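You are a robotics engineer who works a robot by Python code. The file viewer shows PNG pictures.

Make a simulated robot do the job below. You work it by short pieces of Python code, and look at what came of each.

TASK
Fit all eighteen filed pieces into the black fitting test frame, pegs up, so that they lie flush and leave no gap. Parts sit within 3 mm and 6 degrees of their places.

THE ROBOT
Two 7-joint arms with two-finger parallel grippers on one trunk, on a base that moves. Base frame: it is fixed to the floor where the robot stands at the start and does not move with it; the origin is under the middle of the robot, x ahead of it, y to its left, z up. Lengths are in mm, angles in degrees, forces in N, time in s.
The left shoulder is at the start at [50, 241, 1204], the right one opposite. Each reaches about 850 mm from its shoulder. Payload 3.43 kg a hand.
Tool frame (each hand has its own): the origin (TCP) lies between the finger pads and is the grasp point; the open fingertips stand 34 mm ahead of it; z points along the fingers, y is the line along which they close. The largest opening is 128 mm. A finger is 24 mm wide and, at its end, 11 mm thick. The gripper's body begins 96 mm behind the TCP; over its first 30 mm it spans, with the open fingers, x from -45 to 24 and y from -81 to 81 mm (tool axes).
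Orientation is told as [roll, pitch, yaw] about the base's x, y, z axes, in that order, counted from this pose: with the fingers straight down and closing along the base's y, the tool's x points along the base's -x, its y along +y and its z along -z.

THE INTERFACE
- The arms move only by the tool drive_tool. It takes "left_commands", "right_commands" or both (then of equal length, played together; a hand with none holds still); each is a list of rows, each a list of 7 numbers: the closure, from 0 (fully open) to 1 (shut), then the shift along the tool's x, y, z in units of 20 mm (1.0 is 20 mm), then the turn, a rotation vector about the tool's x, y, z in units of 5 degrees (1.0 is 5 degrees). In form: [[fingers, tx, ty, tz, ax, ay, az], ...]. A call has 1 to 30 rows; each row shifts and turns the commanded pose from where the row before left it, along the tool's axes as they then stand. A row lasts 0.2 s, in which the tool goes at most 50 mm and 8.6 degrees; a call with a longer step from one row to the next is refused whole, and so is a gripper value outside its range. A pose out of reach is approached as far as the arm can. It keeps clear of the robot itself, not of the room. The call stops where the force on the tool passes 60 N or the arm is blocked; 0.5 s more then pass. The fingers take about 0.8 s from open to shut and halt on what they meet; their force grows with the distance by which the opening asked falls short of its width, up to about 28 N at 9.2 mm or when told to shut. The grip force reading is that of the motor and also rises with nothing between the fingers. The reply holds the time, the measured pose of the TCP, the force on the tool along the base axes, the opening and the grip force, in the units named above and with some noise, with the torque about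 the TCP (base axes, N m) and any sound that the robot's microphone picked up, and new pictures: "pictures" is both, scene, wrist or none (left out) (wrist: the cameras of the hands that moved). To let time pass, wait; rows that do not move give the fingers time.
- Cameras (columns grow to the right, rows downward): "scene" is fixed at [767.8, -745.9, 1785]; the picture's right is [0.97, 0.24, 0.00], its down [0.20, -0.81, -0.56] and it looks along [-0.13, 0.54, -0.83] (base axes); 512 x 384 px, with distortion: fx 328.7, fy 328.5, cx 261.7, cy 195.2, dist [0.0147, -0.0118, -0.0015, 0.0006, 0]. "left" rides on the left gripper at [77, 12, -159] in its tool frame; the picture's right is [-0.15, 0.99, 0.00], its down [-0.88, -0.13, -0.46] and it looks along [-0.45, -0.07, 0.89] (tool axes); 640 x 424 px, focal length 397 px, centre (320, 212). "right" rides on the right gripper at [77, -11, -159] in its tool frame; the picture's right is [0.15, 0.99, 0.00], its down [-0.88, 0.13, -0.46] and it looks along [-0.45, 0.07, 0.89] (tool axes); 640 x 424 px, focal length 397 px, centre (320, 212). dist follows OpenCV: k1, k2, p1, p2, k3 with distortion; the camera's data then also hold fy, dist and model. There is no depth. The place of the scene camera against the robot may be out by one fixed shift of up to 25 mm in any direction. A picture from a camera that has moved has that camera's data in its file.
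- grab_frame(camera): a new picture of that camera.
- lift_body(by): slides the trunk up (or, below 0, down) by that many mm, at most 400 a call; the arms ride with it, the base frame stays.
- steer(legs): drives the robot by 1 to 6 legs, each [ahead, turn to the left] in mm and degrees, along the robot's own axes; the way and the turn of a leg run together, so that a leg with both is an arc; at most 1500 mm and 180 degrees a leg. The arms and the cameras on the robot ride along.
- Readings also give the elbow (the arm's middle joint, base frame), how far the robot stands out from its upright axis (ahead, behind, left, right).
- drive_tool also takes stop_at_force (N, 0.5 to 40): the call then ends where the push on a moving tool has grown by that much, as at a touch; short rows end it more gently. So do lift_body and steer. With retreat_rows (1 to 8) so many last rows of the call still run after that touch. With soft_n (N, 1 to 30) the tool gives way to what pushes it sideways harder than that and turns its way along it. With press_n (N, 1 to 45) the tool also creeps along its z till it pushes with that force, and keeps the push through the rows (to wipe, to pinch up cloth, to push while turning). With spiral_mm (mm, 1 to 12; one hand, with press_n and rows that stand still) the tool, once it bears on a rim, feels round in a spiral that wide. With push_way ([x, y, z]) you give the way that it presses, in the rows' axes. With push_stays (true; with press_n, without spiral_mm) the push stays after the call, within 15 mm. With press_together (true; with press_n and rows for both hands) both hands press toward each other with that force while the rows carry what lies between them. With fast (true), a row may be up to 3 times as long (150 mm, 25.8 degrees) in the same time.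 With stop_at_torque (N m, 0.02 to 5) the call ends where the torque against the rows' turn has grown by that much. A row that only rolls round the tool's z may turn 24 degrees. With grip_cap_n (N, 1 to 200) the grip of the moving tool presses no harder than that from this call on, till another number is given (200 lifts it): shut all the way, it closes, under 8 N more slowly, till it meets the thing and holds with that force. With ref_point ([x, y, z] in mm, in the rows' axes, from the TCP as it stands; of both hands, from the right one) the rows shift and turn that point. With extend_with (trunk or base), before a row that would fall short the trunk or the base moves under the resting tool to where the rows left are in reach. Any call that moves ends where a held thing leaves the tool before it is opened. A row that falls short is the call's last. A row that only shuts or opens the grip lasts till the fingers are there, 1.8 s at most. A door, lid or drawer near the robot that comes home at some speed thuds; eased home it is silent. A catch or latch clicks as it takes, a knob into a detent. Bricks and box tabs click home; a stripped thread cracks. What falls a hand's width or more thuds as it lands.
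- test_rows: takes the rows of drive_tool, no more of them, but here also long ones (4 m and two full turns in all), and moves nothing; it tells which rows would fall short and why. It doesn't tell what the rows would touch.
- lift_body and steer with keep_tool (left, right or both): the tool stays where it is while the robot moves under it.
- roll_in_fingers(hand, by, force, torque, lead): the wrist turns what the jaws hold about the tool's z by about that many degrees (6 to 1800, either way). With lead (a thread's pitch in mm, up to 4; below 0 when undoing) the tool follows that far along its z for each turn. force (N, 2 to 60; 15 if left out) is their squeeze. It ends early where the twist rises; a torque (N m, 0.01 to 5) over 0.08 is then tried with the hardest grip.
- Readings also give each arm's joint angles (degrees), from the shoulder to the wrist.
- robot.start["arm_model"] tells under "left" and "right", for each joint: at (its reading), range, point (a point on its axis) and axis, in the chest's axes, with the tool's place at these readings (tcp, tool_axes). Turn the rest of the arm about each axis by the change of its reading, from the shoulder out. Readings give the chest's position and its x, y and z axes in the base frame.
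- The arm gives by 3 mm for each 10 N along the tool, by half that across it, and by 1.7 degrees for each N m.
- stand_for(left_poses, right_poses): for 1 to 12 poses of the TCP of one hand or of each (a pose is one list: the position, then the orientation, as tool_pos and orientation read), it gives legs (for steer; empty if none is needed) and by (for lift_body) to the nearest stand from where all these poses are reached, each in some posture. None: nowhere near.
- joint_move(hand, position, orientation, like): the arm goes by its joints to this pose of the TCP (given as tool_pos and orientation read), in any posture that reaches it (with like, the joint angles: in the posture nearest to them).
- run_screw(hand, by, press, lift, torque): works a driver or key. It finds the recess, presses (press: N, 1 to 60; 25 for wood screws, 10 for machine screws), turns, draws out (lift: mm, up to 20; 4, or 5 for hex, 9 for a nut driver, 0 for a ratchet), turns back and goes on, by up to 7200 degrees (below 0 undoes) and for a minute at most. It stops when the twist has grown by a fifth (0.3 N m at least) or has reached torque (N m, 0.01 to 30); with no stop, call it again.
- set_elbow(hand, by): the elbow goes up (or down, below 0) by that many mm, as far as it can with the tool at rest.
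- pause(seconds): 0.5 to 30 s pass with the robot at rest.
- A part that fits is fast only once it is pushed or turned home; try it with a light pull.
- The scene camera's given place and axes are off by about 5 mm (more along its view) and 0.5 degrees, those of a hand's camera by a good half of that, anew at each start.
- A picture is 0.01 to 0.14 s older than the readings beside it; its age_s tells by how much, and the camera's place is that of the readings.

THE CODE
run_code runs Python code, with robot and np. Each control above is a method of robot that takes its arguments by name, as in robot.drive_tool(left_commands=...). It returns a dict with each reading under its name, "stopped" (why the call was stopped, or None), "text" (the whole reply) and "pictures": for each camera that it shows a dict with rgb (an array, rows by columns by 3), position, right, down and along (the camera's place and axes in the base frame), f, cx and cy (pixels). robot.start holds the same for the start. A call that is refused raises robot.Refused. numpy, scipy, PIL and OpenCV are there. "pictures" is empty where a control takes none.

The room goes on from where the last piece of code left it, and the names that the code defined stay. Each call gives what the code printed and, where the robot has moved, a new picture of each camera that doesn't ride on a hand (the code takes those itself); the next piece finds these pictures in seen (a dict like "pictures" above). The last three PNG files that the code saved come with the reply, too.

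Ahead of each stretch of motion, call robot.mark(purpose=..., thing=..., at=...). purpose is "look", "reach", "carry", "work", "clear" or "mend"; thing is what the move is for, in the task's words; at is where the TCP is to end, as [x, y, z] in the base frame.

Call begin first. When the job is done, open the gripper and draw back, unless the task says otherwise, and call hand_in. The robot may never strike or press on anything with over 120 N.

Request:
begin()

```text
The code runs in /workdir/runs/start0.
t: 0.0
left_tool_pos: [482.6, 161.4, 1096.7]
left_orientation: [0.0, 0.0, 0.1]
left_wrist_force: [0.7, -0.4, 0.0]
left_ft_torque: [-0.01, 0.02, 0.01]
left_opening: 127.9
left_gripper_force: 0.0
left_joint angles: [113.3, 33.7, -99.3, 90.4, -70.7, 93.7, -124.3]
left_elbow: [297.3, 397.8, 1305.2]
right_tool_pos: [329.0, -175.2, 1154.6]
right_orientation: [0.1, 0.0, -0.1]
right_wrist_force: [0.0, 0.5, 0.8]
right_ft_torque: [0.02, 0.0, 0.02]
right_opening: 127.9
right_gripper_force: 0.2
right_joint angles: [100.4, 43.1, -62.8, 119.4, -64.5, 114.9, -96.0]
right_elbow: [286.2, -438.9, 1256.1]
trunk travel left (down, up): [-375.0, 26.0]
robot x, y, heading: [-1.5, 1.6, -0.1]
stands out: [530.0, 280.0, 463.0, 509.0]
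chest position: [-0.3, 0.8, 1204.1]
chest axes: [[1.0, 0.0, 0.0], [0.0, 1.0, 0.0], [0.0, 0.0, 1.0]]
at 0 s; pictures: scene
```

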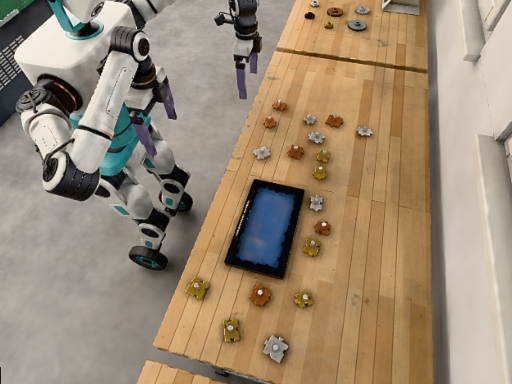

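```python
from PIL import Image
import cv2
print(robot.start.keys())
for k,v in robot.start.items():
    if k!='pictures': print(k,v)
p=robot.start['pictures']['scene']
print({k:v for k,v in p.items() if k!='rgb'})
im=Image.fromarray(p['rgb'])
im.crop((160,80,400,384)).resize((960,1216),Image.BICUBIC).save('s0.png')
for c in ['left','right']:
    r=robot.grab_frame(camera=c)
    q=r['pictures'][c]
    print({k:v for k,v in q.items() if k!='rgb'})
    Image.fromarray(q['rgb']).save(c+'0.png')
```

```text
dict_keys(['stopped', 'text', 't', 'left_tool_pos', 'left_orientation', 'left_wrist_force', 'left_ft_torque', 'left_opening', 'left_gripper_force', 'left_joint angles', 'left_elbow', 'right_tool_pos', 'right_orientation', 'right_wrist_force', 'right_ft_torque', 'right_opening', 'right_gripper_force', 'right_joint angles', 'right_elbow', 'trunk travel left (down, up)', 'robot x, y, heading', 'stands out', 'chest position', 'chest axes', 'pictures', 'arm_model'])
stopped None
text t: 0.0
left_tool_pos: [482.6, 161.4, 1096.7]
left_orientation: [0.0, 0.0, 0.1]
left_wrist_force: [0.7, -0.4, 0.0]
left_ft_torque: [-0.01, 0.02, 0.01]
left_opening: 127.9
left_gripper_force: 0.0
left_joint angles: [113.3, 33.7, -99.3, 90.4, -70.7, 93.7, -124.3]
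left_elbow: [297.3, 397.8, 1305.2]
right_tool_pos: [329.0, -175.2, 1154.6]
right_orientation: [0.1, 0.0, -0.1]
right_wrist_force: [0.0, 0.5, 0.8]
right_ft_torque: [0.02, 0.0, 0.02]
right_opening: 127.9
right_gripper_force: 0.2
right_joint angles: [100.4, 43.1, -62.8, 119.4, -64.5, 114.9, -96.0]
right_elbow: [286.2, -438.9, 1256.1]
trunk travel left (down, up): [-375.0, 26.0]
robot x, y, heading: [-1.5, 1.6, -0.1]
stands out: [530.0, 280.0, 463.0, 509.0]
chest position: [-0.3, 0.8, 1204.1]
chest axes: [[1.0, 0.0, 0.0], [0.0, 1.0, 0.0], [0.0, 0.0, 1.0]]
t 0.0
left_tool_pos [482.6, 161.4, 1096.7]
left_orientation [0.0, 0.0, 0.1]
left_wrist_force [0.7, -0.4, 0.0]
left_ft_torque [-0.01, 0.02, 0.01]
left_opening 127.9
left_gripper_force 0.0
left_joint angles [113.3, 33.7, -99.3, 90.4, -70.7, 93.7, -124.3]
left_elbow [297.3, 397.8, 1305.2]
right_tool_pos [329.0, -175.2, 1154.6]
right_orientation [0.1, 0.0, -0.1]
right_wrist_force [0.0, 0.5, 0.8]
right_ft_torque [0.02, 0.0, 0.02]
right_opening 127.9
right_gripper_force 0.2
right_joint angles [100.4, 43.1, -62.8, 119.4, -64.5, 114.9, -96.0]
right_elbow [286.2, -438.9, 1256.1]
trunk travel left (down, up) [-375.0, 26.0]
robot x, y, heading [-1.5, 1.6, -0.1]
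stands out [530.0, 280.0, 463.0, 509.0]
chest position [-0.3, 0.8, 1204.1]
chest axes [[1.0, 0.0, 0.0], [0.0, 1.0, 0.0], [0.0, 0.0, 1.0]]
arm_model {'left': {'at': [113.27, 33.74, -99.35, 90.39, -70.75, 93.7, -124.26], 'range': [[-66.0, 170.0], [-23.0, 147.0], [-147.0, 147.0], [2.0, 144.0], [-164.0, 164.0], [-115.0, 115.0], [-172.0, 172.0]], 'point': [[50.0, 176.8, 0.0], [50.0, 241.2, 0.0], [121.0, 292.8, 30.6], [298.2, 396.9, 103.2], [367.5, 328.8, 116.0], [482.2, 160.6, 129.3], [482.3, 160.6, 74.3]], 'axis': [[0.0, -1.0, 0.0], [-0.3951, 0.0, 0.9187], [-0.7639, -0.5555, -0.3285], [0.307, 0.135, -0.9421], [-0.5624, 0.8243, -0.0651], [0.826, 0.5636, -0.0001], [-0.0002, 0.0005, 1.0]], 'slides': [False, False, False, False, False, False, False], 'tcp': [482.3, 160.5, -106.7], 'tool_axes': [[-1.0, -0.0009, -0.0002], [-0.0009, 1.0, -0.0005], [0.0002, -0.0005, -1.0]]}, 'right': {'at': [100.41, 43.14, -62.8, 119.44, -64.52, 114.92, -96.02], 'range': [[-66.0, 170.0], [-23.0, 147.0], [-147.0, 147.0], [2.0, 144.0], [-164.0, 164.0], [-115.0, 115.0], [-172.0, 172.0]], 'point': [[50.0, -176.7, 0.0], [50.0, -241.1, 0.0], [116.7, -304.7, 12.3], [282.8, -440.1, 52.1], [309.6, -359.1, 100.4], [329.2, -175.3, 186.6], [329.2, -175.2, 131.6]], 'axis': [[0.0, -1.0, 0.0], [0.1807, 0.0, -0.9835], [0.7177, -0.6838, 0.1319], [-0.4682, -0.3336, 0.8183], [0.0962, 0.9013, 0.4224], [-0.9944, 0.1061, 0.0001], [0.0, 0.0011, -1.0]], 'slides': [False, False, False, False, False, False, False], 'tcp': [329.2, -175.0, -49.4], 'tool_axes': [[-1.0, 0.0012, 0.0], [0.0012, 1.0, 0.0011], [0.0, 0.0011, -1.0]]}}
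{'position': array([ 767.8, -745.9, 1785. ]), 'right': array([0.9715, 0.2371, 0.    ]), 'down': array([ 0.197 , -0.8068, -0.557 ]), 'along': array([-0.1321,  0.5411, -0.8305]), 'f': 328.7, 'cx': 261.7, 'cy': 195.2, 'fy': 328.5, 'dist': array([ 0.0147, -0.0118, -0.0015,  0.0006,  0.    ]), 'model': 'radial', 'age_s': 0.105}
{'position': array([ 405.6,  170.6, 1255.6]), 'right': array([ 0.1455,  0.9894, -0.    ]), 'down': array([ 0.8797, -0.1293,  0.4576]), 'along': array([ 0.4527, -0.0666, -0.8892]), 'f': 396.6, 'cx': 320.0, 'cy': 212.0, 'age_s': 0.114}
{'position': array([ 252.5, -187.4, 1312.6]), 'right': array([-0.1446,  0.9895,  0.0017]), 'down': array([0.8809, 0.128 , 0.4557]), 'along': array([ 0.4506,  0.0675, -0.8901]), 'f': 396.6, 'cx': 320.0, 'cy': 212.0, 'age_s': 0.11}
at 0 s; pictures: s0.png, left0.png, right0.png
```

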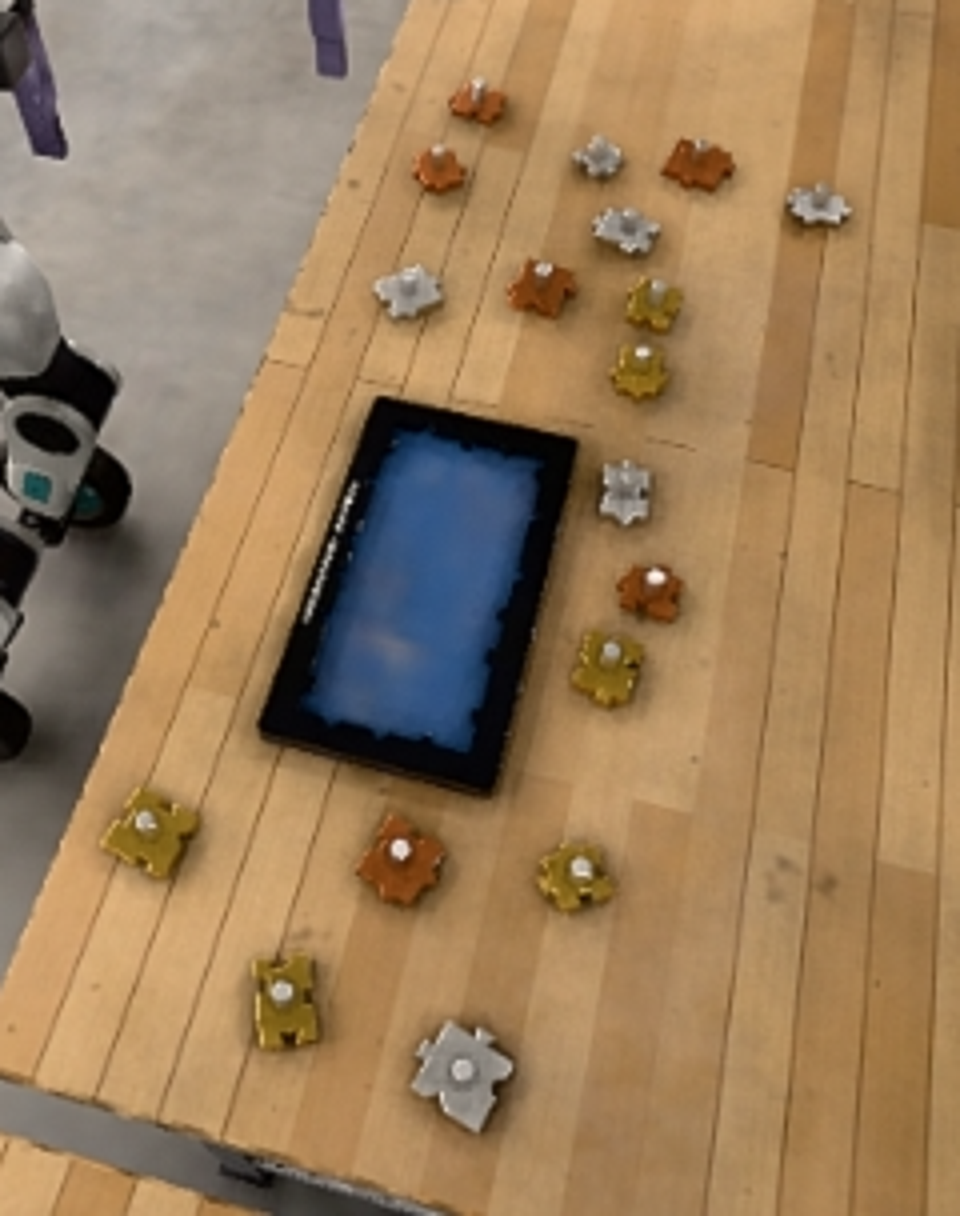

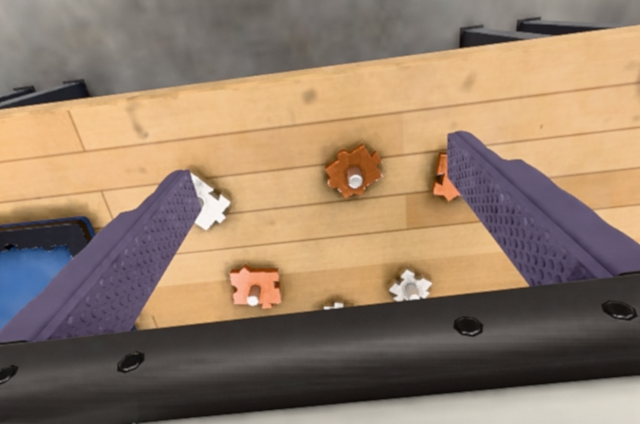

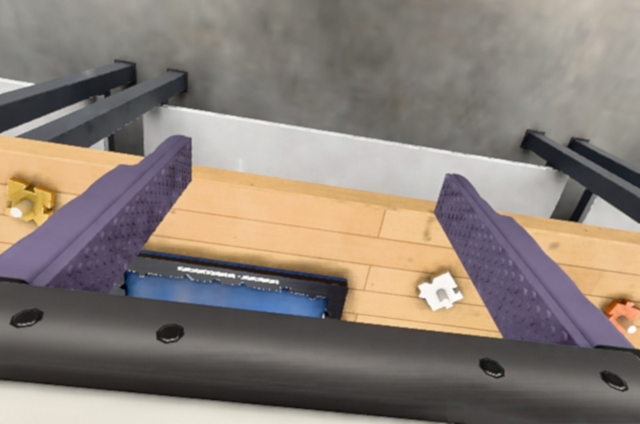

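```python
import pickle, os
from scipy.spatial.transform import Rotation as Rot
np.set_printoptions(precision=2,suppress=True,linewidth=150)
def ray(p,uv):
    uv=np.atleast_2d(np.array(uv,float))
    if 'dist' in p:
        K=np.array([[p['f'],0,p['cx']],[0,p.get('fy',p['f']),p['cy']],[0,0,1]])
        n=cv2.undistortPoints(uv.reshape(-1,1,2),K,np.array(p['dist'])).reshape(-1,2)
    else:
        n=(uv-[p['cx'],p['cy']])/p['f']
    d=n[:,:1]*p['right']+n[:,1:]*p['down']+p['along']
    return d/np.linalg.norm(d,axis=1,keepdims=True)
def onz(p,uv,z):
    d=ray(p,uv); o=np.array(p['position'])
    return o+d*((z-o[2])/d[:,2])[:,None]
def tri(obs):
    A=np.zeros((3,3));b=np.zeros(3)
    for p,uv in obs:
        d=ray(p,uv)[0];M=np.eye(3)-np.outer(d,d);A+=M;b+=M@p['position']
    X=np.linalg.solve(A,b)
    return X,[np.linalg.norm(np.cross(X-p['position'],ray(p,uv)[0])) for p,uv in obs]
S0=robot.start['pictures']['scene']
L0=robot.grab_frame(camera='left')['pictures']['left']
R0=robot.grab_frame(camera='right')['pictures']['right']
sc=lambda x,y:(160+(x+.5)/4-.5,80+(y+.5)/4-.5)
print(tri([(S0,sc(438,152)),(L0,(354,181))]))
print(tri([(S0,sc(544,270)),(L0,(252,301))]))
print(tri([(S0,sc(146,820)),(R0,(17,212))]))
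print(tri([(S0,sc(378,397)),(R0,(347,279))]))
print(tri([(L0,(87,217)),(R0,(347,279))]))
print(tri([(L0,(310,96)),(R0,(427,236))]), tri([(L0,(139,130)),(R0,(427,236))]))
Image.fromarray(L0['rgb']).resize((1280,848),Image.BICUBIC).save('a.png')
Image.fromarray(R0['rgb']).resize((1280,848),Image.BICUBIC).save('b.png')
```

```text
(array([564.74, 184.56, 896.97]), [np.float64(5.786453371401213), np.float64(5.786453371401137)])
(array([692.18,  53.81, 902.81]), [np.float64(5.738095562205359), np.float64(5.738095562205354)])
(array([ 517.44, -502.63,  899.02]), [np.float64(6.237755117149657), np.float64(6.237755117149803)])
(array([578.4 , -96.73, 869.96]), [np.float64(6.356762010240887), np.float64(6.356762010240994)])
(array([ 565.61, -104.42,  881.28]), [np.float64(0.2738593501306706), np.float64(0.27385935013042706)])
(array([563.23, 105.27, 648.72]), [np.float64(54.31796088913872), np.float64(54.3179608891386)]) (array([483.91, -16.35, 882.05]), [np.float64(0.7299059349432445), np.float64(0.729905934943121)])
at 0 s; pictures: a.png, b.png
```

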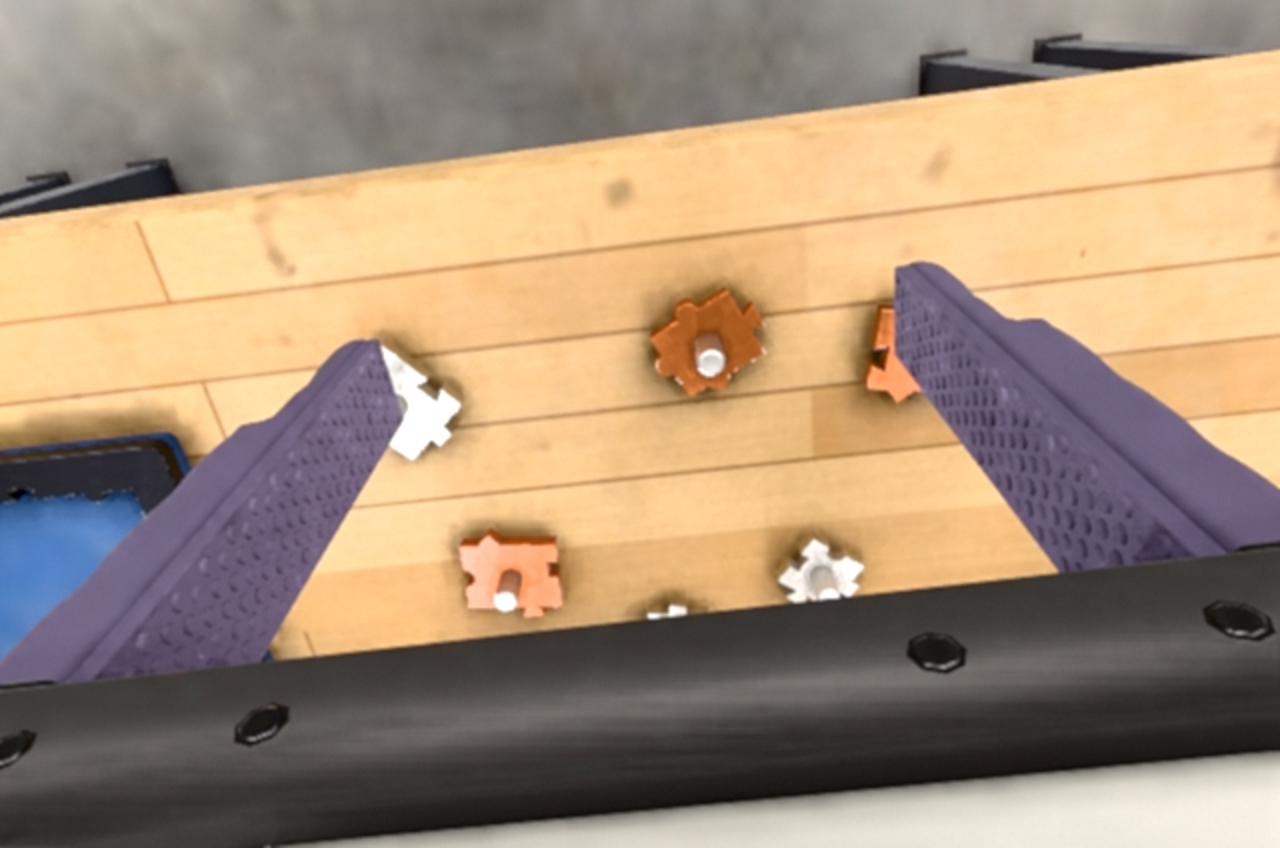

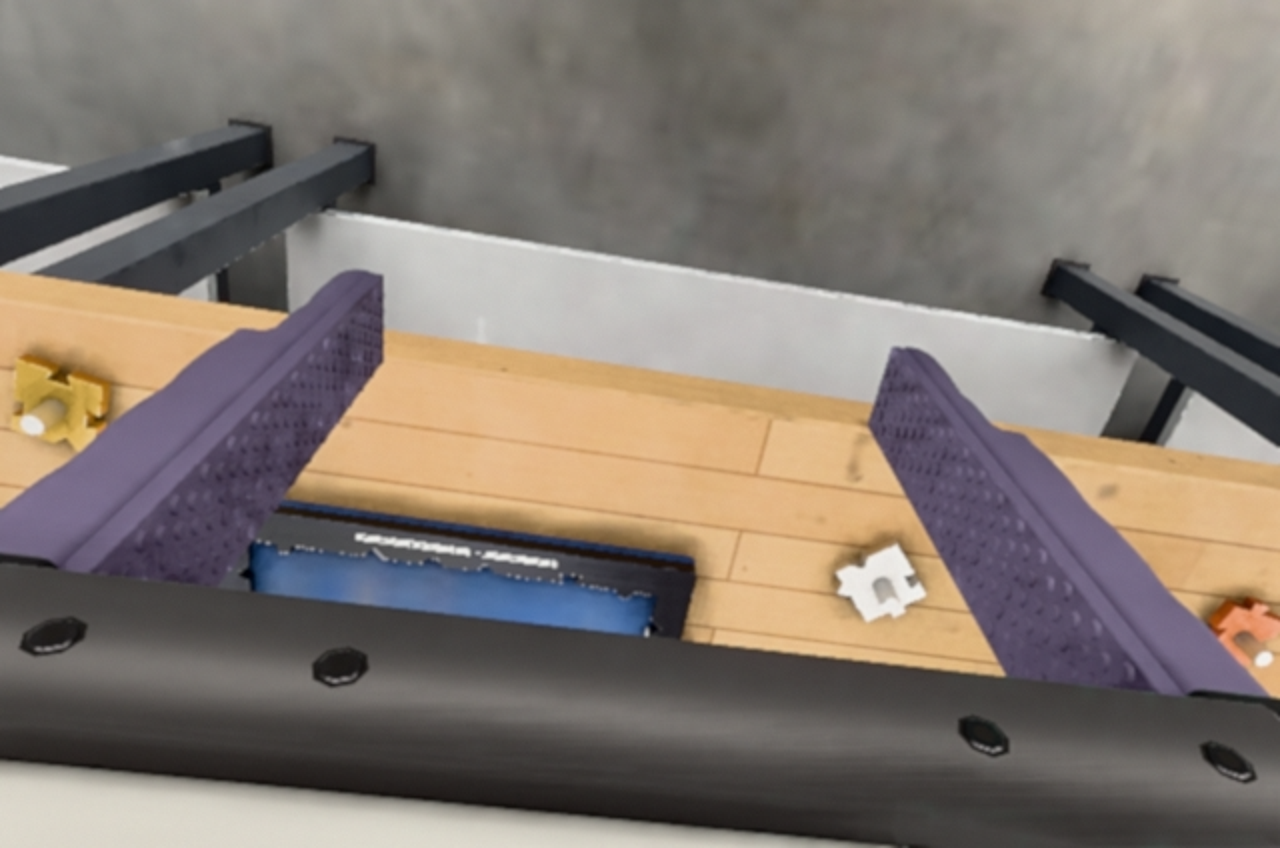

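```python
pegs_sc={'A':(478,86),'B':(438,152),'C':(598,143),'D':(700,146),'E':(821,190),'F':(627,215),'G':(409,274),'H':(544,270),'I':(657,288),'J':(643,352),'K':(629,476),'L':(656,577),'M':(611,651),'N':(146,820),'O':(400,849),'P':(582,868),'Q':(282,991),'R':(462,1070)}
for z in [905]:
    d=[]
    for k,(p,uv) in {'B':(L0,(354.5,180.5)),'H':(L0,(252,300.5)),'N':(R0,(16,212))}.items():
        a=onz(p,uv,z)[0];b=onz(S0,sc(*pegs_sc[k]),z)[0];print(k,a,b,a-b);d.append(a-b)
    dsh=np.mean(d,0)
P0={k:onz(S0,sc(*v),905)[0]+dsh for k,v in pegs_sc.items()}
for k,v in P0.items(): print(k,v)
for c in [(378,397),(578,437),(492,792),(260,728)]: print(onz(S0,sc(*c),888)[0]+dsh)
for c in [(402,430),(540,460),(470,750),(302,706)]: print(onz(S0,sc(*c),885)[0]+dsh)
```

```text
B [555.41 181.86 905.  ] [570.64 181.17 905.  ] [-15.23   0.7    0.  ]
H [683.58  52.52 905.  ] [696.44  56.99 905.  ] [-12.86  -4.47   0.  ]
N [ 509.22 -503.35  905.  ] [ 523.86 -500.27  905.  ] [-14.64  -3.08   0.  ]
A [573.95 279.55 905.  ]
B [556.4  178.88 905.  ]
C [702.93 227.11 905.  ]
D [798.49 245.9  905.  ]
E [914.96 213.39 905.  ]
F [744.1 139.2 905. ]
G [566.25  21.61 905.  ]
H [682.2   54.71 905.  ]
I [782.98  57.31 905.  ]
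J [781.19 -17.32 905.  ]
K [ 788.2  -145.86  905.  ]
L [ 821.62 -232.37  905.  ]
M [ 797.9  -301.89  905.  ]
N [ 509.62 -502.56  905.  ]
O [ 682.5  -480.83  905.  ]
P [ 803.5  -464.35  905.  ]
Q [ 631.56 -586.49  905.  ]
R [ 752.31 -604.35  905.  ]
[ 570.01 -104.93  888.  ]
[ 742.   -105.69  888.  ]
[ 734.26 -421.18  888.  ]
[ 561.58 -414.23  888.  ]
[ 597.54 -131.38  885.  ]
[ 715.41 -133.84  885.  ]
[ 712.55 -393.35  885.  ]
[ 585.74 -389.44  885.  ]
at 0 s; pictures: none, as the robot has not moved
```

```python
Image.fromarray(S0['rgb']).crop((0,0,300,300)).resize((1200,1200),Image.BICUBIC).save('a.png')
print(onz(S0,(148,258),90)+dsh, onz(S0,(183,203),90)+dsh)
for uv in [(153,346),(190,262),(240,130),(276,50)]: print('edge',onz(S0,uv,878)+dsh)
print('edgeL',onz(L0,[(0,109),(320,66),(639,25)],878))
print('edgeR',onz(R0,[(0,146),(320,190),(639,238)],878))
print('shelf',onz(R0,[(165,105),(560,170)],200),onz(R0,[(165,105),(560,170)],150))
print('legs',onz(R0,[(125,62),(178,70),(535,132),(580,140)],0))
for k,v in P0.items():
    out=[]
    for hand in ['left','right']:
        try:
            r=robot.stand_for(**{hand+'_poses':[[v[0],v[1],925,0,0,0]]})
            out.append(r['text'].replace('\n',' | '))
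        except Exception as e: out.append(str(e))
    print(k,v,out)
```

```text
[[ -24.71 -196.67   90.  ]] [[ 30.49 186.19  90.  ]]
edge [[ 450.7  -670.79  878.  ]]
edge [[ 461.48 -435.59  878.  ]]
edge [[457.27 115.04 878.  ]]
edge [[479.63 656.14 878.  ]]
edgeL [[ 445.62 -140.8   878.  ]
 [ 451.6   163.82  878.  ]
 [ 458.55  440.63  878.  ]]
edgeR [[ 441.51 -525.35  878.  ]
 [ 443.23 -158.72  878.  ]
 [ 450.88  253.74  878.  ]]
shelf [[ 548.24 -575.66  200.  ]
 [ 572.76  587.39  200.  ]] [[ 561.53 -593.11  150.  ]
 [ 587.15  622.21  150.  ]]
legs [[ 485.23 -764.43    0.  ]
 [ 485.38 -601.67    0.  ]
 [ 512.75  586.03    0.  ]
 [ 517.1   748.64    0.  ]]
A [573.95 279.55 905.  ] ['legs: [[75.0, 0.0]] | by: 0.0', 'legs: [[0.0, 56.3], [270.4, 0.0], [0.0, -56.3]] | by: 0.0']
B [556.4  178.88 905.  ] ['legs: [[75.0, 0.0]] | by: 0.0', 'legs: [[0.0, 45.0], [212.1, 0.0], [0.0, -45.0]] | by: 0.0']
C [702.93 227.11 905.  ] ['legs: [[225.0, 0.0]] | by: 0.0', 'legs: [[0.0, 45.0], [318.2, 0.0], [0.0, -45.0]] | by: 0.0']
D [798.49 245.9  905.  ] ['legs: [[225.0, 0.0], [0.0, -15.0]] | by: 0.0', 'legs: [[0.0, 53.1], [375.0, 0.0], [0.0, -38.1]] | by: 0.0']
E [914.96 213.39 905.  ] ['legs: [[225.0, 0.0], [0.0, -60.0]] | by: 0.0', 'legs: [[0.0, 33.7], [270.4, 0.0], [0.0, 26.3]] | by: 0.0']
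F [744.1 139.2 905. ] ['legs: [[225.0, 0.0]] | by: 0.0', 'legs: [[0.0, 53.1], [375.0, 0.0], [0.0, -53.1]] | by: 0.0']
G [566.25  21.61 905.  ] ['legs: [[0.0, -45.0], [106.1, 0.0], [0.0, 45.0]] | by: 0.0', 'legs: [[0.0, 45.0], [106.1, 0.0], [0.0, -45.0]] | by: 0.0']
H [682.2   54.71 905.  ] ['legs: [[0.0, -45.0], [212.1, 0.0], [0.0, 45.0]] | by: 0.0', 'legs: [[0.0, 18.4], [237.2, 0.0], [0.0, -18.4]] | by: 0.0']
I [782.98  57.31 905.  ] ['legs: [[225.0, 0.0], [0.0, -15.0]] | by: 0.0', 'legs: [[0.0, 33.7], [270.4, 0.0], [0.0, -18.7]] | by: 0.0']
J [781.19 -17.32 905.  ] ['legs: [[0.0, -18.4], [237.2, 0.0], [0.0, 3.4]] | by: 0.0', 'legs: [[0.0, 18.4], [237.2, 0.0], [0.0, -3.4]] | by: 0.0']
K [ 788.2  -145.86  905.  ] ['legs: [[0.0, -45.0], [318.2, 0.0], [0.0, 30.0]] | by: 0.0', 'legs: [[225.0, 0.0], [0.0, 15.0]] | by: 0.0']
L [ 821.62 -232.37  905.  ] ['legs: [[0.0, -45.0], [318.2, 0.0], [0.0, 15.0]] | by: 0.0', 'legs: [[225.0, 0.0], [0.0, 15.0]] | by: 0.0']
M [ 797.9  -301.89  905.  ] ['legs: [[0.0, -45.0], [318.2, 0.0], [0.0, 15.0]] | by: 0.0', 'legs: [[225.0, 0.0], [0.0, 15.0]] | by: 0.0']
N [ 509.62 -502.56  905.  ] ['legs: [[0.0, -80.5], [456.2, 0.0], [0.0, 80.5]] | by: 0.0', 'legs: [[75.0, 0.0]] | by: 0.0']
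O [ 682.5  -480.83  905.  ] ['legs: [[0.0, -59.0], [437.3, 0.0], [0.0, 44.0]] | by: 0.0', 'legs: [[225.0, 0.0]] | by: 0.0']
P [ 803.5  -464.35  905.  ] ['legs: [[0.0, -45.0], [318.2, 0.0], [0.0, -15.0]] | by: 0.0', 'legs: [[0.0, -33.7], [270.4, 0.0], [0.0, 48.7]] | by: 0.0']
Q [ 631.56 -586.49  905.  ] ['legs: [[0.0, -76.0], [618.5, 0.0], [0.0, 76.0]] | by: 0.0', 'legs: [[0.0, -45.0], [212.1, 0.0], [0.0, 45.0]] | by: 0.0']
R [ 752.31 -604.35  905.  ] ['legs: [[0.0, -53.1], [375.0, 0.0], [0.0, -6.9]] | by: 0.0', 'legs: [[0.0, -53.1], [375.0, 0.0], [0.0, 53.1]] | by: 0.0']
at 0 s; pictures: scene, a.png
```

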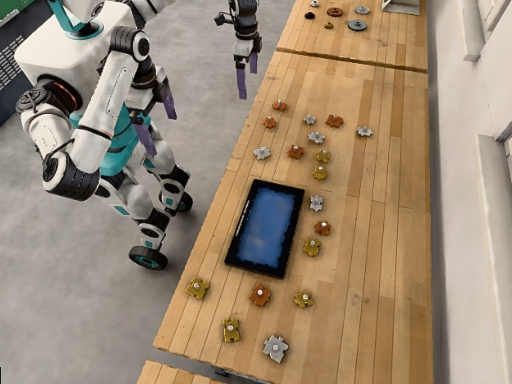

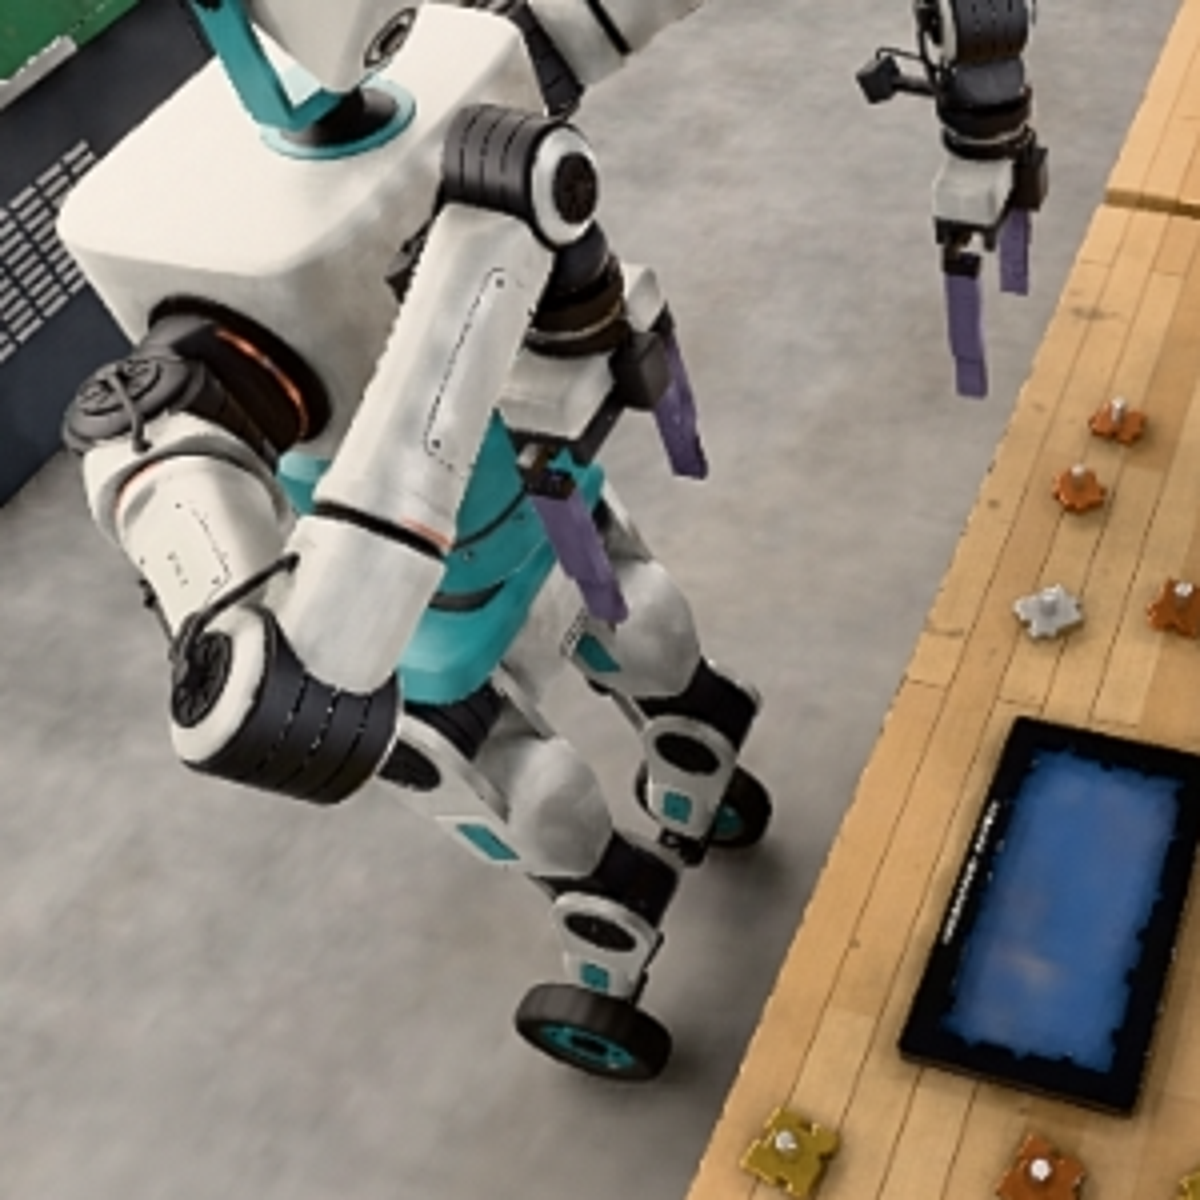

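```python
fr=[robot.grab_frame(camera='right') for i in range(8)]
print(fr[0]['text']); print(fr[0].keys())
for r in fr:
    q=r['pictures']['right']
    g0=cv2.cvtColor(R0['rgb'],cv2.COLOR_RGB2GRAY).astype(np.float32)[180:310,200:460]
    g=cv2.cvtColor(q['rgb'],cv2.COLOR_RGB2GRAY).astype(np.float32)[180:310,200:460]
    print(q['position'],np.round(q['along'],4).tolist(),r.get('right_tool_pos'),r.get('right_orientation'),cv2.phaseCorrelate(g0,g)[0],np.std(g-g0))
def ony(p,uv,y):
    d=ray(p,uv); o=np.array(p['position'])
    return o+d*((y-o[1])/d[:,1])[:,None]
for n,uv,y in [('belly',(545,490),0),('belly low',(500,600),0),('pelvis',(500,660),-80),('knee R',(600,810),-150),('knee L',(690,650),150),('shin L',(758,695),150),('chest',(440,200),0),('chestL',(545,80),150)]:
    print(n,ony(S0,(uv[0]/4,uv[1]/4),y)[0]+dsh)
for pos in [[1000,-241,925,0,0,0],[950,-241,925,0,0,0],[1050,-241,925,0,0,0],[1100,-241,925,0,0,0]]:
    print(pos,robot.stand_for(right_poses=[pos])['text'])
print(robot.stand_for(right_poses=[[P0[k][0],P0[k][1],925,0,0,0] for k in 'AERPNQ']+[[610,-155,925,0,0,0],[605,-370,925,0,0,0]])['text'])
print(robot.stand_for(right_poses=[[P0[k][0],P0[k][1],925,0,0,0] for k in 'RPNQLJ']+[[610,-155,925,0,0,0],[605,-370,925,0,0,0]],left_poses=[[P0[k][0],P0[k][1],925,0,0,0] for k in 'ABE']+[[695,-370,925,0,0,0]])['text'])
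```

```text
taken
dict_keys(['stopped', 'text', 'taken', 'pictures'])
[ 252.5 -187.4 1312.6] [0.4506, 0.0675, -0.8901] None None (0.018124670201814297, 0.5046237088670011) 1.6023589
[ 252.5 -187.4 1312.6] [0.4506, 0.0675, -0.8901] None None (0.011202751294462132, 0.4982431434210781) 1.1610487
[ 252.5 -187.4 1312.6] [0.4506, 0.0675, -0.8901] None None (0.02083592731673889, 0.4965991660818645) 2.281485
[ 252.5 -187.4 1312.6] [0.4506, 0.0675, -0.8901] None None (0.01610302459948798, 0.5013322017956909) 1.1074151
[ 252.5 -187.4 1312.6] [0.4506, 0.0675, -0.8901] None None (0.012281269155749897, 0.5073398568480201) 1.4452198
[ 252.5 -187.4 1312.6] [0.4506, 0.0675, -0.8901] None None (0.008032484132030504, 0.48636126920870026) 3.0623934
[ 252.5 -187.4 1312.6] [0.4506, 0.0675, -0.8901] None None (0.011832860216429708, 0.49806069736929715) 1.9653114
[ 252.5 -187.4 1312.6] [0.4506, 0.0675, -0.8901] None None (0.011481927480247123, 0.49611791246177006) 1.3061873
belly [106.39  -2.28 945.32]
belly low [ -4.59  -2.28 768.13]
pelvis [ 40.01 -82.28 779.91]
knee R [ 137.46 -152.28  649.93]
knee L [ 85.89 147.72 538.02]
shin L [161.03 147.72 471.33]
chest [ 122.84   -2.28 1229.48]
chestL [ 136.02  147.72 1239.09]
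[1000, -241, 925, 0, 0, 0] legs: [[0.0, -33.7], [270.4, 0.0], [0.0, 93.7]]
by: 0.0
[950, -241, 925, 0, 0, 0] legs: [[0.0, -33.7], [270.4, 0.0], [0.0, 93.7]]
by: 0.0
[1050, -241, 925, 0, 0, 0] legs: None
by: None
[1100, -241, 925, 0, 0, 0] legs: None
by: None
legs: None
by: None
legs: None
by: None
at 0 s; pictures: scene
```

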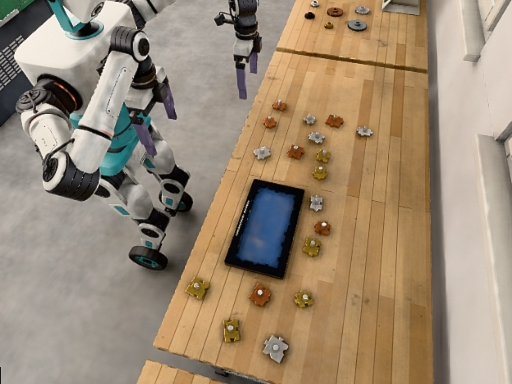

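```python
R_DOWN=np.diag([-1.,1,-1])
def ori2R(o): return Rot.from_euler('xyz',o,degrees=True).as_matrix()@R_DOWN
def R2ori(R): return Rot.from_matrix(R@R_DOWN).as_euler('xyz',degrees=True)
def rows_between(poses,grips):
    rows=[]
    for (p0,Ra),(p1,Rb),g in zip(poses[:-1],poses[1:],grips):
        t=Ra.T@(np.array(p1)-p0)/20; a=Rot.from_matrix(Ra.T@Rb).as_rotvec(degrees=True)/5
        rows.append([float(g)]+t.tolist()+a.tolist())
    return rows
def line(p0,o0,p1,o1,n):
    p0,o0,p1,o1=[np.array(v,float) for v in (p0,o0,p1,o1)]
    return [(p0+(p1-p0)*s,ori2R(o0+(o1-o0)*s)) for s in np.linspace(0,1,n+1)]
st=robot.start
for tgt in [[500,-241,925],[560,-241,925],[590,-241,925],[620,-241,925],[650,-241,925],[500,-600,925],[500,50,925],[500,140,925]]:
    rows=rows_between(line(st['right_tool_pos'],st['right_orientation'],tgt,[0,0,0],12),[0]*12)
    r=robot.test_rows(right_commands=rows); print(tgt,r['text'])
print(r)
```

```text
[500, -241, 925] every row is in reach
[560, -241, 925] every row is in reach
[590, -241, 925] every row is in reach
[620, -241, 925] every row is in reach
[650, -241, 925] every row is in reach
[500, -600, 925] right hand would fall short: row 10, 11, 12 (row 10: joint 7 at its end (1 is at the shoulder); short by 20.0 mm and 0.0 degrees; another posture of the arm reaches the last pose; with extend_with the robot looks for a place from which the rows are in reach)
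[500, 50, 925] right hand would fall short: row 12 (row 12: the arm would meet the other arm; short by 15.0 mm and 0.0 degrees; the last pose is in reach with the trunk moved by -100.0 mm; with extend_with the robot looks for a place from which the rows are in reach)
[500, 140, 925] right hand would fall short: row 9, 10, 11, 12 (row 9: the arm would meet the other arm; short by 21.0 mm and 0.0 degrees; no clear posture reaches the last pose from here; it does with the base 100.0 mm ahead and 0.0 to the left; it does with the tool turned by [0.0, -15.0, 0.0] degrees about the base axes; with extend_with the robot looks for a place from which the rows are in reach)
{'stopped': None, 'text': 'right hand would fall short: row 9, 10, 11, 12 (row 9: the arm would meet the other arm; short by 21.0 mm and 0.0 degrees; no clear posture reaches the last pose from here; it does with the base 100.0 mm ahead and 0.0 to the left; it does with the tool turned by [0.0, -15.0, 0.0] degrees about the base axes; with extend_with the robot looks for a place from which the rows are in reach)', 'right hand would fall short': 'row 9, 10, 11, 12 (row 9: the arm would meet the other arm; short by 21.0 mm and 0.0 degrees; no clear posture reaches the last pose from here; it does with the base 100.0 mm ahead and 0.0 to the left; it does with the tool turned by [0.0, -15.0, 0.0] degrees about the base axes; with extend_with the robot looks for a place from which the rows are in reach)', 'pictures': {}}
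at 0 s; pictures: scene
```

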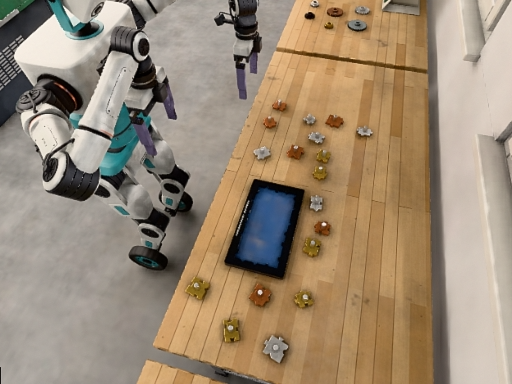

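```python
def cam_in_tool(p,pos,ori):
    R=ori2R(ori); return R.T@(p['position']-np.array(pos)), R.T@np.array([p['right'],p['down'],p['along']]).T
CT={}
a=np.arctan2(0.4576,0.8892)
for h,sg in [('left',1),('right',-1)]:
    t,Rc=cam_in_tool(L0 if h=='left' else R0,st[h+'_tool_pos'],st[h+'_orientation']); print(h,t,np.round(Rc,4).tolist())
    CT[h]=(t,Rc)
mk=np.ones((424,640),np.uint8)
cv2.fillPoly(mk,[np.array([(445,172),(458,172),(497,211),(514,215),(640,345),(502,340),(433,210)]),np.array([(168,134),(193,135),(193,180),(113,294),(0,282),(0,254),(112,164),(139,160)]),np.array([(0,278),(640,347),(640,424),(0,424)])],0)
FREE={'right':mk,'left':mk[:,::-1].copy()}
DT={h:cv2.distanceTransform(np.pad(m,1),cv2.DIST_L2,5)[1:-1,1:-1] for h,m in FREE.items()}
def viewscore(h,pose,pts,rad):
    R=ori2R([0,0,pose[3]]);t,Rc=CT[h];o=np.array(pose[:3])+R@t;Rw=R@Rc
    X=(pts-o)@Rw;u=396.6*X[:,0]/X[:,2]+320;v=396.6*X[:,1]/X[:,2]+212
    ok=(u>0)&(u<639)&(v>0)&(v<423)
    d=DT[h][np.clip(v,0,423).astype(int),np.clip(u,0,639).astype(int)]*ok
    s=396.6/X[:,2]; cosv=(o[2]-pts[:,2])/np.linalg.norm(pts-o,axis=1)
    return np.where(d>rad*s,s*cosv**1.5,0.3*d/(rad*s))
lp='ABCDEFGHIJ';rp='KLMNOPQR'
PL=np.array([[*P0[k][:2],885] for k in lp]);PR=np.array([[*P0[k][:2],885] for k in rp])
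fc=np.array([(597,-131),(715,-134),(712,-393),(586,-389)])
FP=np.array([[*(fc[i]+(fc[(i+1)%4]-fc[i])*s),885] for i in range(4) for s in np.linspace(0,1,7 if i%2 else 4)[:-1]])
from scipy.optimize import differential_evolution
def plan(h,pts,rad,n,seed):
    sh=np.array([300,241 if h=='left' else -241])
    def f(x):
        x=x.reshape(n,4);S=np.array([viewscore(h,p,pts,rad) for p in x]).max(0)
        r=np.linalg.norm(x[:,:2]-sh,axis=1)
        return -S.min()-0.5*S.mean()+np.maximum(r-560,0).sum()*.01+np.maximum(260-r,0).sum()*.01
    b=[(500,900),(-60,350) if h=='left' else (-650,-100),(965,1080),(0,50) if h=='left' else (-50,0)]*n
    r=differential_evolution(f,b,seed=seed,maxiter=250,popsize=8,polish=False,tol=1e-4)
    x=r.x.reshape(n,4);print(h,n,x,np.array([viewscore(h,p,pts,rad) for p in x]).max(0));return x
import time;t0=time.time()
plan('left',PL,38,3,0);plan('left',PL,38,4,0)
print(time.time()-t0)
pts=np.vstack([PR,FP]);rad=np.array([40]*8+[22]*len(FP))
plan('right',pts,rad,4,0)
print(time.time()-t0)
```

```text
left [  76.98    9.33 -158.9 ] [[-0.1472, -0.8795, -0.4526], [0.9891, -0.1308, -0.0674], [0.0, -0.4576, 0.8892]]
right [  76.48  -12.06 -158.02] [[0.1463, -0.8807, -0.4505], [0.9892, 0.1303, 0.0667], [0.0, -0.4555, 0.8902]]
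left 3 [[ 710.24  160.87 1019.52   44.46]
 [ 611.23   58.3   965.05   12.47]
 [ 857.65  230.61  965.76   33.17]] [1.12 1.44 1.12 1.69 1.22 1.21 1.71 1.11 1.14 1.12]
left 4 [[ 844.92  243.62  974.52   13.19]
 [ 722.18   61.53 1031.38   16.29]
 [ 599.07  158.96 1046.54    8.6 ]
 [ 779.43  144.16  997.26   26.44]] [1.14 1.3  1.39 1.66 1.1  1.49 1.14 1.36 1.36 1.26]
53.66823148727417
right 4 [[ 734.32 -259.14  970.54   -1.04]
 [ 604.36 -323.99 1044.4   -23.84]
 [ 685.32 -565.02  977.67  -22.42]
 [ 842.89 -312.9  1029.92   -5.99]] [1.13 1.23 1.38 1.04 1.44 1.18 1.63 1.07 1.09 0.99 1.38 1.25 1.4  1.51 1.57 1.57 1.5  1.39 1.3  1.05 1.16 1.22 1.25 1.25 1.22 1.16]
83.61442279815674
at 0 s; pictures: none, as the robot has not moved
```

```python
def plan2(h,pts,rad,seed,it=300):
    sg=1 if h=='left' else -1
    sh=np.array([300,241*sg])
    def ex(x):
        x=x.reshape(3,4);return np.vstack([x[0],x[0]+[250,0,0,0],x[1:]])
    def f(x):
        x=ex(x);S=np.array([viewscore(h,p,pts,rad) for p in x]).max(0)
        r=np.linalg.norm(x[1:,:2]-sh,axis=1)
        return -S.min()-0.7*S.mean()+np.maximum(r-570,0).sum()*.01+np.maximum(280-r,0).sum()*.01
    yb=(20,350) if h=='left' else (-650,-180); yw=(0,40) if h=='left' else (-40,0)
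    b=[(480,620),yb,(985,1080),yw]+[(560,900),yb,(970,1080),yw]*2
    r=differential_evolution(f,b,seed=seed,maxiter=it,popsize=8,polish=False,tol=1e-4)
    x=ex(r.x);print(h,x,np.array([viewscore(h,p,pts,rad) for p in x]).max(0));return x
for s in [0,1]:
    plan2('left',PL,38,s,200); plan2('right',pts,rad,s,200)
```

```text
left [[600.24 184.82 986.5   12.42]
 [850.24 184.82 986.5   12.42]
 [653.04 191.37 984.18  28.96]
 [786.41 109.31 972.76  28.34]] [1.4  1.59 1.33 1.53 1.09 1.56 1.26 1.26 1.52 1.46]
right [[ 602.5  -302.19 1062.81  -24.12]
 [ 852.5  -302.19 1062.81  -24.12]
 [ 686.59 -537.   1015.29  -18.36]
 [ 773.35 -289.32  982.53   -9.48]] [1.12 1.24 1.29 0.95 1.31 0.98 1.41 0.99 1.08 0.99 0.9  1.33 1.48 1.6  1.67 1.67 1.61 1.5  1.23 0.98 1.07 1.13 1.17 1.19 1.17 1.14]
left [[590.39 152.98 986.88   1.82]
 [840.39 152.98 986.88   1.82]
 [725.76  26.28 977.24   0.25]
 [740.18 222.02 995.92  35.42]] [1.31 1.55 1.48 1.09 1.04 1.42 1.22 1.64 1.44 1.12]
right [[ 561.34 -482.99  999.74  -20.63]
 [ 811.34 -482.99  999.74  -20.63]
 [ 600.91 -307.08 1011.92  -28.23]
 [ 747.82 -276.24 1057.9   -19.84]] [1.   0.96 1.   1.52 0.95 1.39 0.93 1.27 1.23 1.1  0.98 1.17 1.22 1.25 1.25 1.22 1.16 1.09 1.17 1.06 1.22 1.28 1.35 1.37 1.35 1.3 ]
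at 0 s; pictures: none, as the robot has not moved
```

```python
LOG=[];SHOTS=[]
cur={k:v for k,v in st.items() if k not in('pictures',)}
def keep(r,tag=''):
    global cur
    d={k:v for k,v in r.items() if k!='pictures'};d['tag']=tag;LOG.append(d)
    if 'right_tool_pos' in r or 'left_tool_pos' in r: cur.update(d)
    return r
def shot(h,tag,n=3):
    qs=[robot.grab_frame(camera=h)['pictures'][h] for i in range(n)]
    q=dict(qs[-1]);q['img']=np.mean([x['rgb'].astype(np.float32) for x in qs],0);q['rgb']=np.clip(q['img']+.5,0,255).astype(np.uint8)
    q['hand']=h;q['tag']=tag
    if h!='scene':
        q['tool_pos']=np.array(cur[h+'_tool_pos']);q['ori']=np.array(cur[h+'_orientation']);q['open']=cur[h+'_opening'];q['joints']=np.array(cur[h+'_joint angles'])
    q['chest']=cur.get('chest position');q['base']=cur.get('robot x, y, heading');q['id']=len(SHOTS)
    SHOTS.append(q);return q
def smooth_s(n):
    w=np.minimum(np.minimum(np.arange(n)+.6,n-np.arange(n)-.4),2.0);s=np.r_[0,np.cumsum(w)];return s/s[-1]
def nrows(d,a):
    for n in range(1,31):
        m=np.diff(smooth_s(n)).max()
        if d*m<=44 and a*m<=8.2: return n
    return 30
def pose(h): return np.array(cur[h+'_tool_pos'],float),np.array(cur[h+'_orientation'],float)
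def goto(grip=0,test=False,**tg):
    n=max(nrows(np.linalg.norm(np.array(t[:3])-pose(h)[0]),abs(t[3]-pose(h)[1][2])) for h,t in tg.items())
    cmd={}
    for h,t in tg.items():
        p,o=pose(h);o1=np.array([0,0,t[3]])
        cmd[h+'_commands']=rows_between([(p+(np.array(t[:3])-p)*s,ori2R(o+(o1-o)*s)) for s in smooth_s(n)],[grip]*n)
    tx=robot.test_rows(**cmd)['text']
    if test or 'short' in tx: print('TEST',tx);return None
    return keep(robot.drive_tool(**cmd))
def save2(q,name,s=2): Image.fromarray(q['rgb']).resize((640*s,424*s),Image.BICUBIC).save(name)
LS=[[592,153,985,2],[842,153,985,2],[735,35,980,0],[740,215,990,30]]
RS=[[560,-490,995,-20],[810,-490,995,-20],[790,-262,985,-8],[645,-262,1000,-8]]
print(np.array([viewscore('left',p,PL,38) for p in LS]))
print(np.array([viewscore('right',p,pts,rad) for p in RS]))
robot.mark(purpose='look',thing='filed pieces',at=RS[0][:3])
r=goto(left=LS[0],right=RS[0])
if r:
    print(r['text'])
    save2(shot('left','s1'),'a.png');save2(shot('right','s1'),'b.png')
```

```text
[[1.32 1.56 0.22 0.   0.   0.   1.23 0.18 0.   0.  ]
 [0.   0.   0.   0.25 0.3  0.   0.   0.   1.45 0.2 ]
 [0.   0.   0.01 0.02 0.   0.05 0.   0.24 1.2  1.14]
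 [0.   0.   1.5  1.09 0.01 1.41 0.   0.   1.16 0.  ]]
[[0.   0.   0.   1.55 0.27 0.   0.94 0.   0.   0.   0.   0.   0.   0.   0.09 0.09 0.   0.03 0.   0.   1.22 1.14 1.05 0.   0.   0.  ]
 [0.   0.   0.15 0.   0.   1.4  0.   1.31 0.   0.   0.   0.   0.   0.   0.   0.   0.   0.   0.   0.   0.   0.   0.   0.   0.   0.  ]
 [0.25 1.24 1.35 0.   0.   0.13 0.   0.   0.   0.   0.   0.13 0.11 0.1  0.09 0.08 0.06 0.06 0.   0.   0.   0.   0.   0.   0.   0.  ]
 [0.14 0.   0.03 0.   0.15 0.   0.   0.   1.31 1.19 0.24 0.   0.09 1.04 1.06 1.05 1.01 0.   0.   1.23 1.36 1.47 1.54 1.55 1.51 1.43]]
t: 2.9
left_tool_pos: [591.5, 150.3, 983.5]
left_orientation: [0.1, 0.2, 2.1]
left_wrist_force: [0.1, 0.6, -0.6]
left_ft_torque: [0.0, 0.0, -0.01]
left_opening: 127.9
left_gripper_force: 0.2
left_joint angles: [98.2, 18.9, -103.1, 59.2, -77.9, 85.4, -139.1]
left_elbow: [348.0, 321.1, 1243.3]
right_tool_pos: [559.3, -491.5, 993.7]
right_orientation: [-0.1, 0.1, -20.1]
right_wrist_force: [-0.4, 0.5, 0.1]
right_ft_torque: [0.0, 0.01, -0.03]
right_opening: 127.9
right_gripper_force: 0.0
right_joint angles: [92.5, 50.8, -88.7, 50.5, -90.9, 93.6, -160.3]
right_elbow: [263.0, -470.2, 1212.7]
left joints allow a turn about the tool's z of: [30.0, -320.0]
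right joints allow a turn about the tool's z of: [330.0, -10.0]
trunk travel left (down, up): [-375.0, 26.0]
robot x, y, heading: [-1.5, 1.6, -0.1]
stands out: [640.0, 280.0, 393.0, 572.0]
chest position: [0.6, 0.4, 1202.6]
chest axes: [[1.0, 0.0, 0.0001], [0.0, 1.0, 0.0001], [-0.0001, -0.0001, 1.0]]
at 3 s; pictures: scene, a.png, b.png
```

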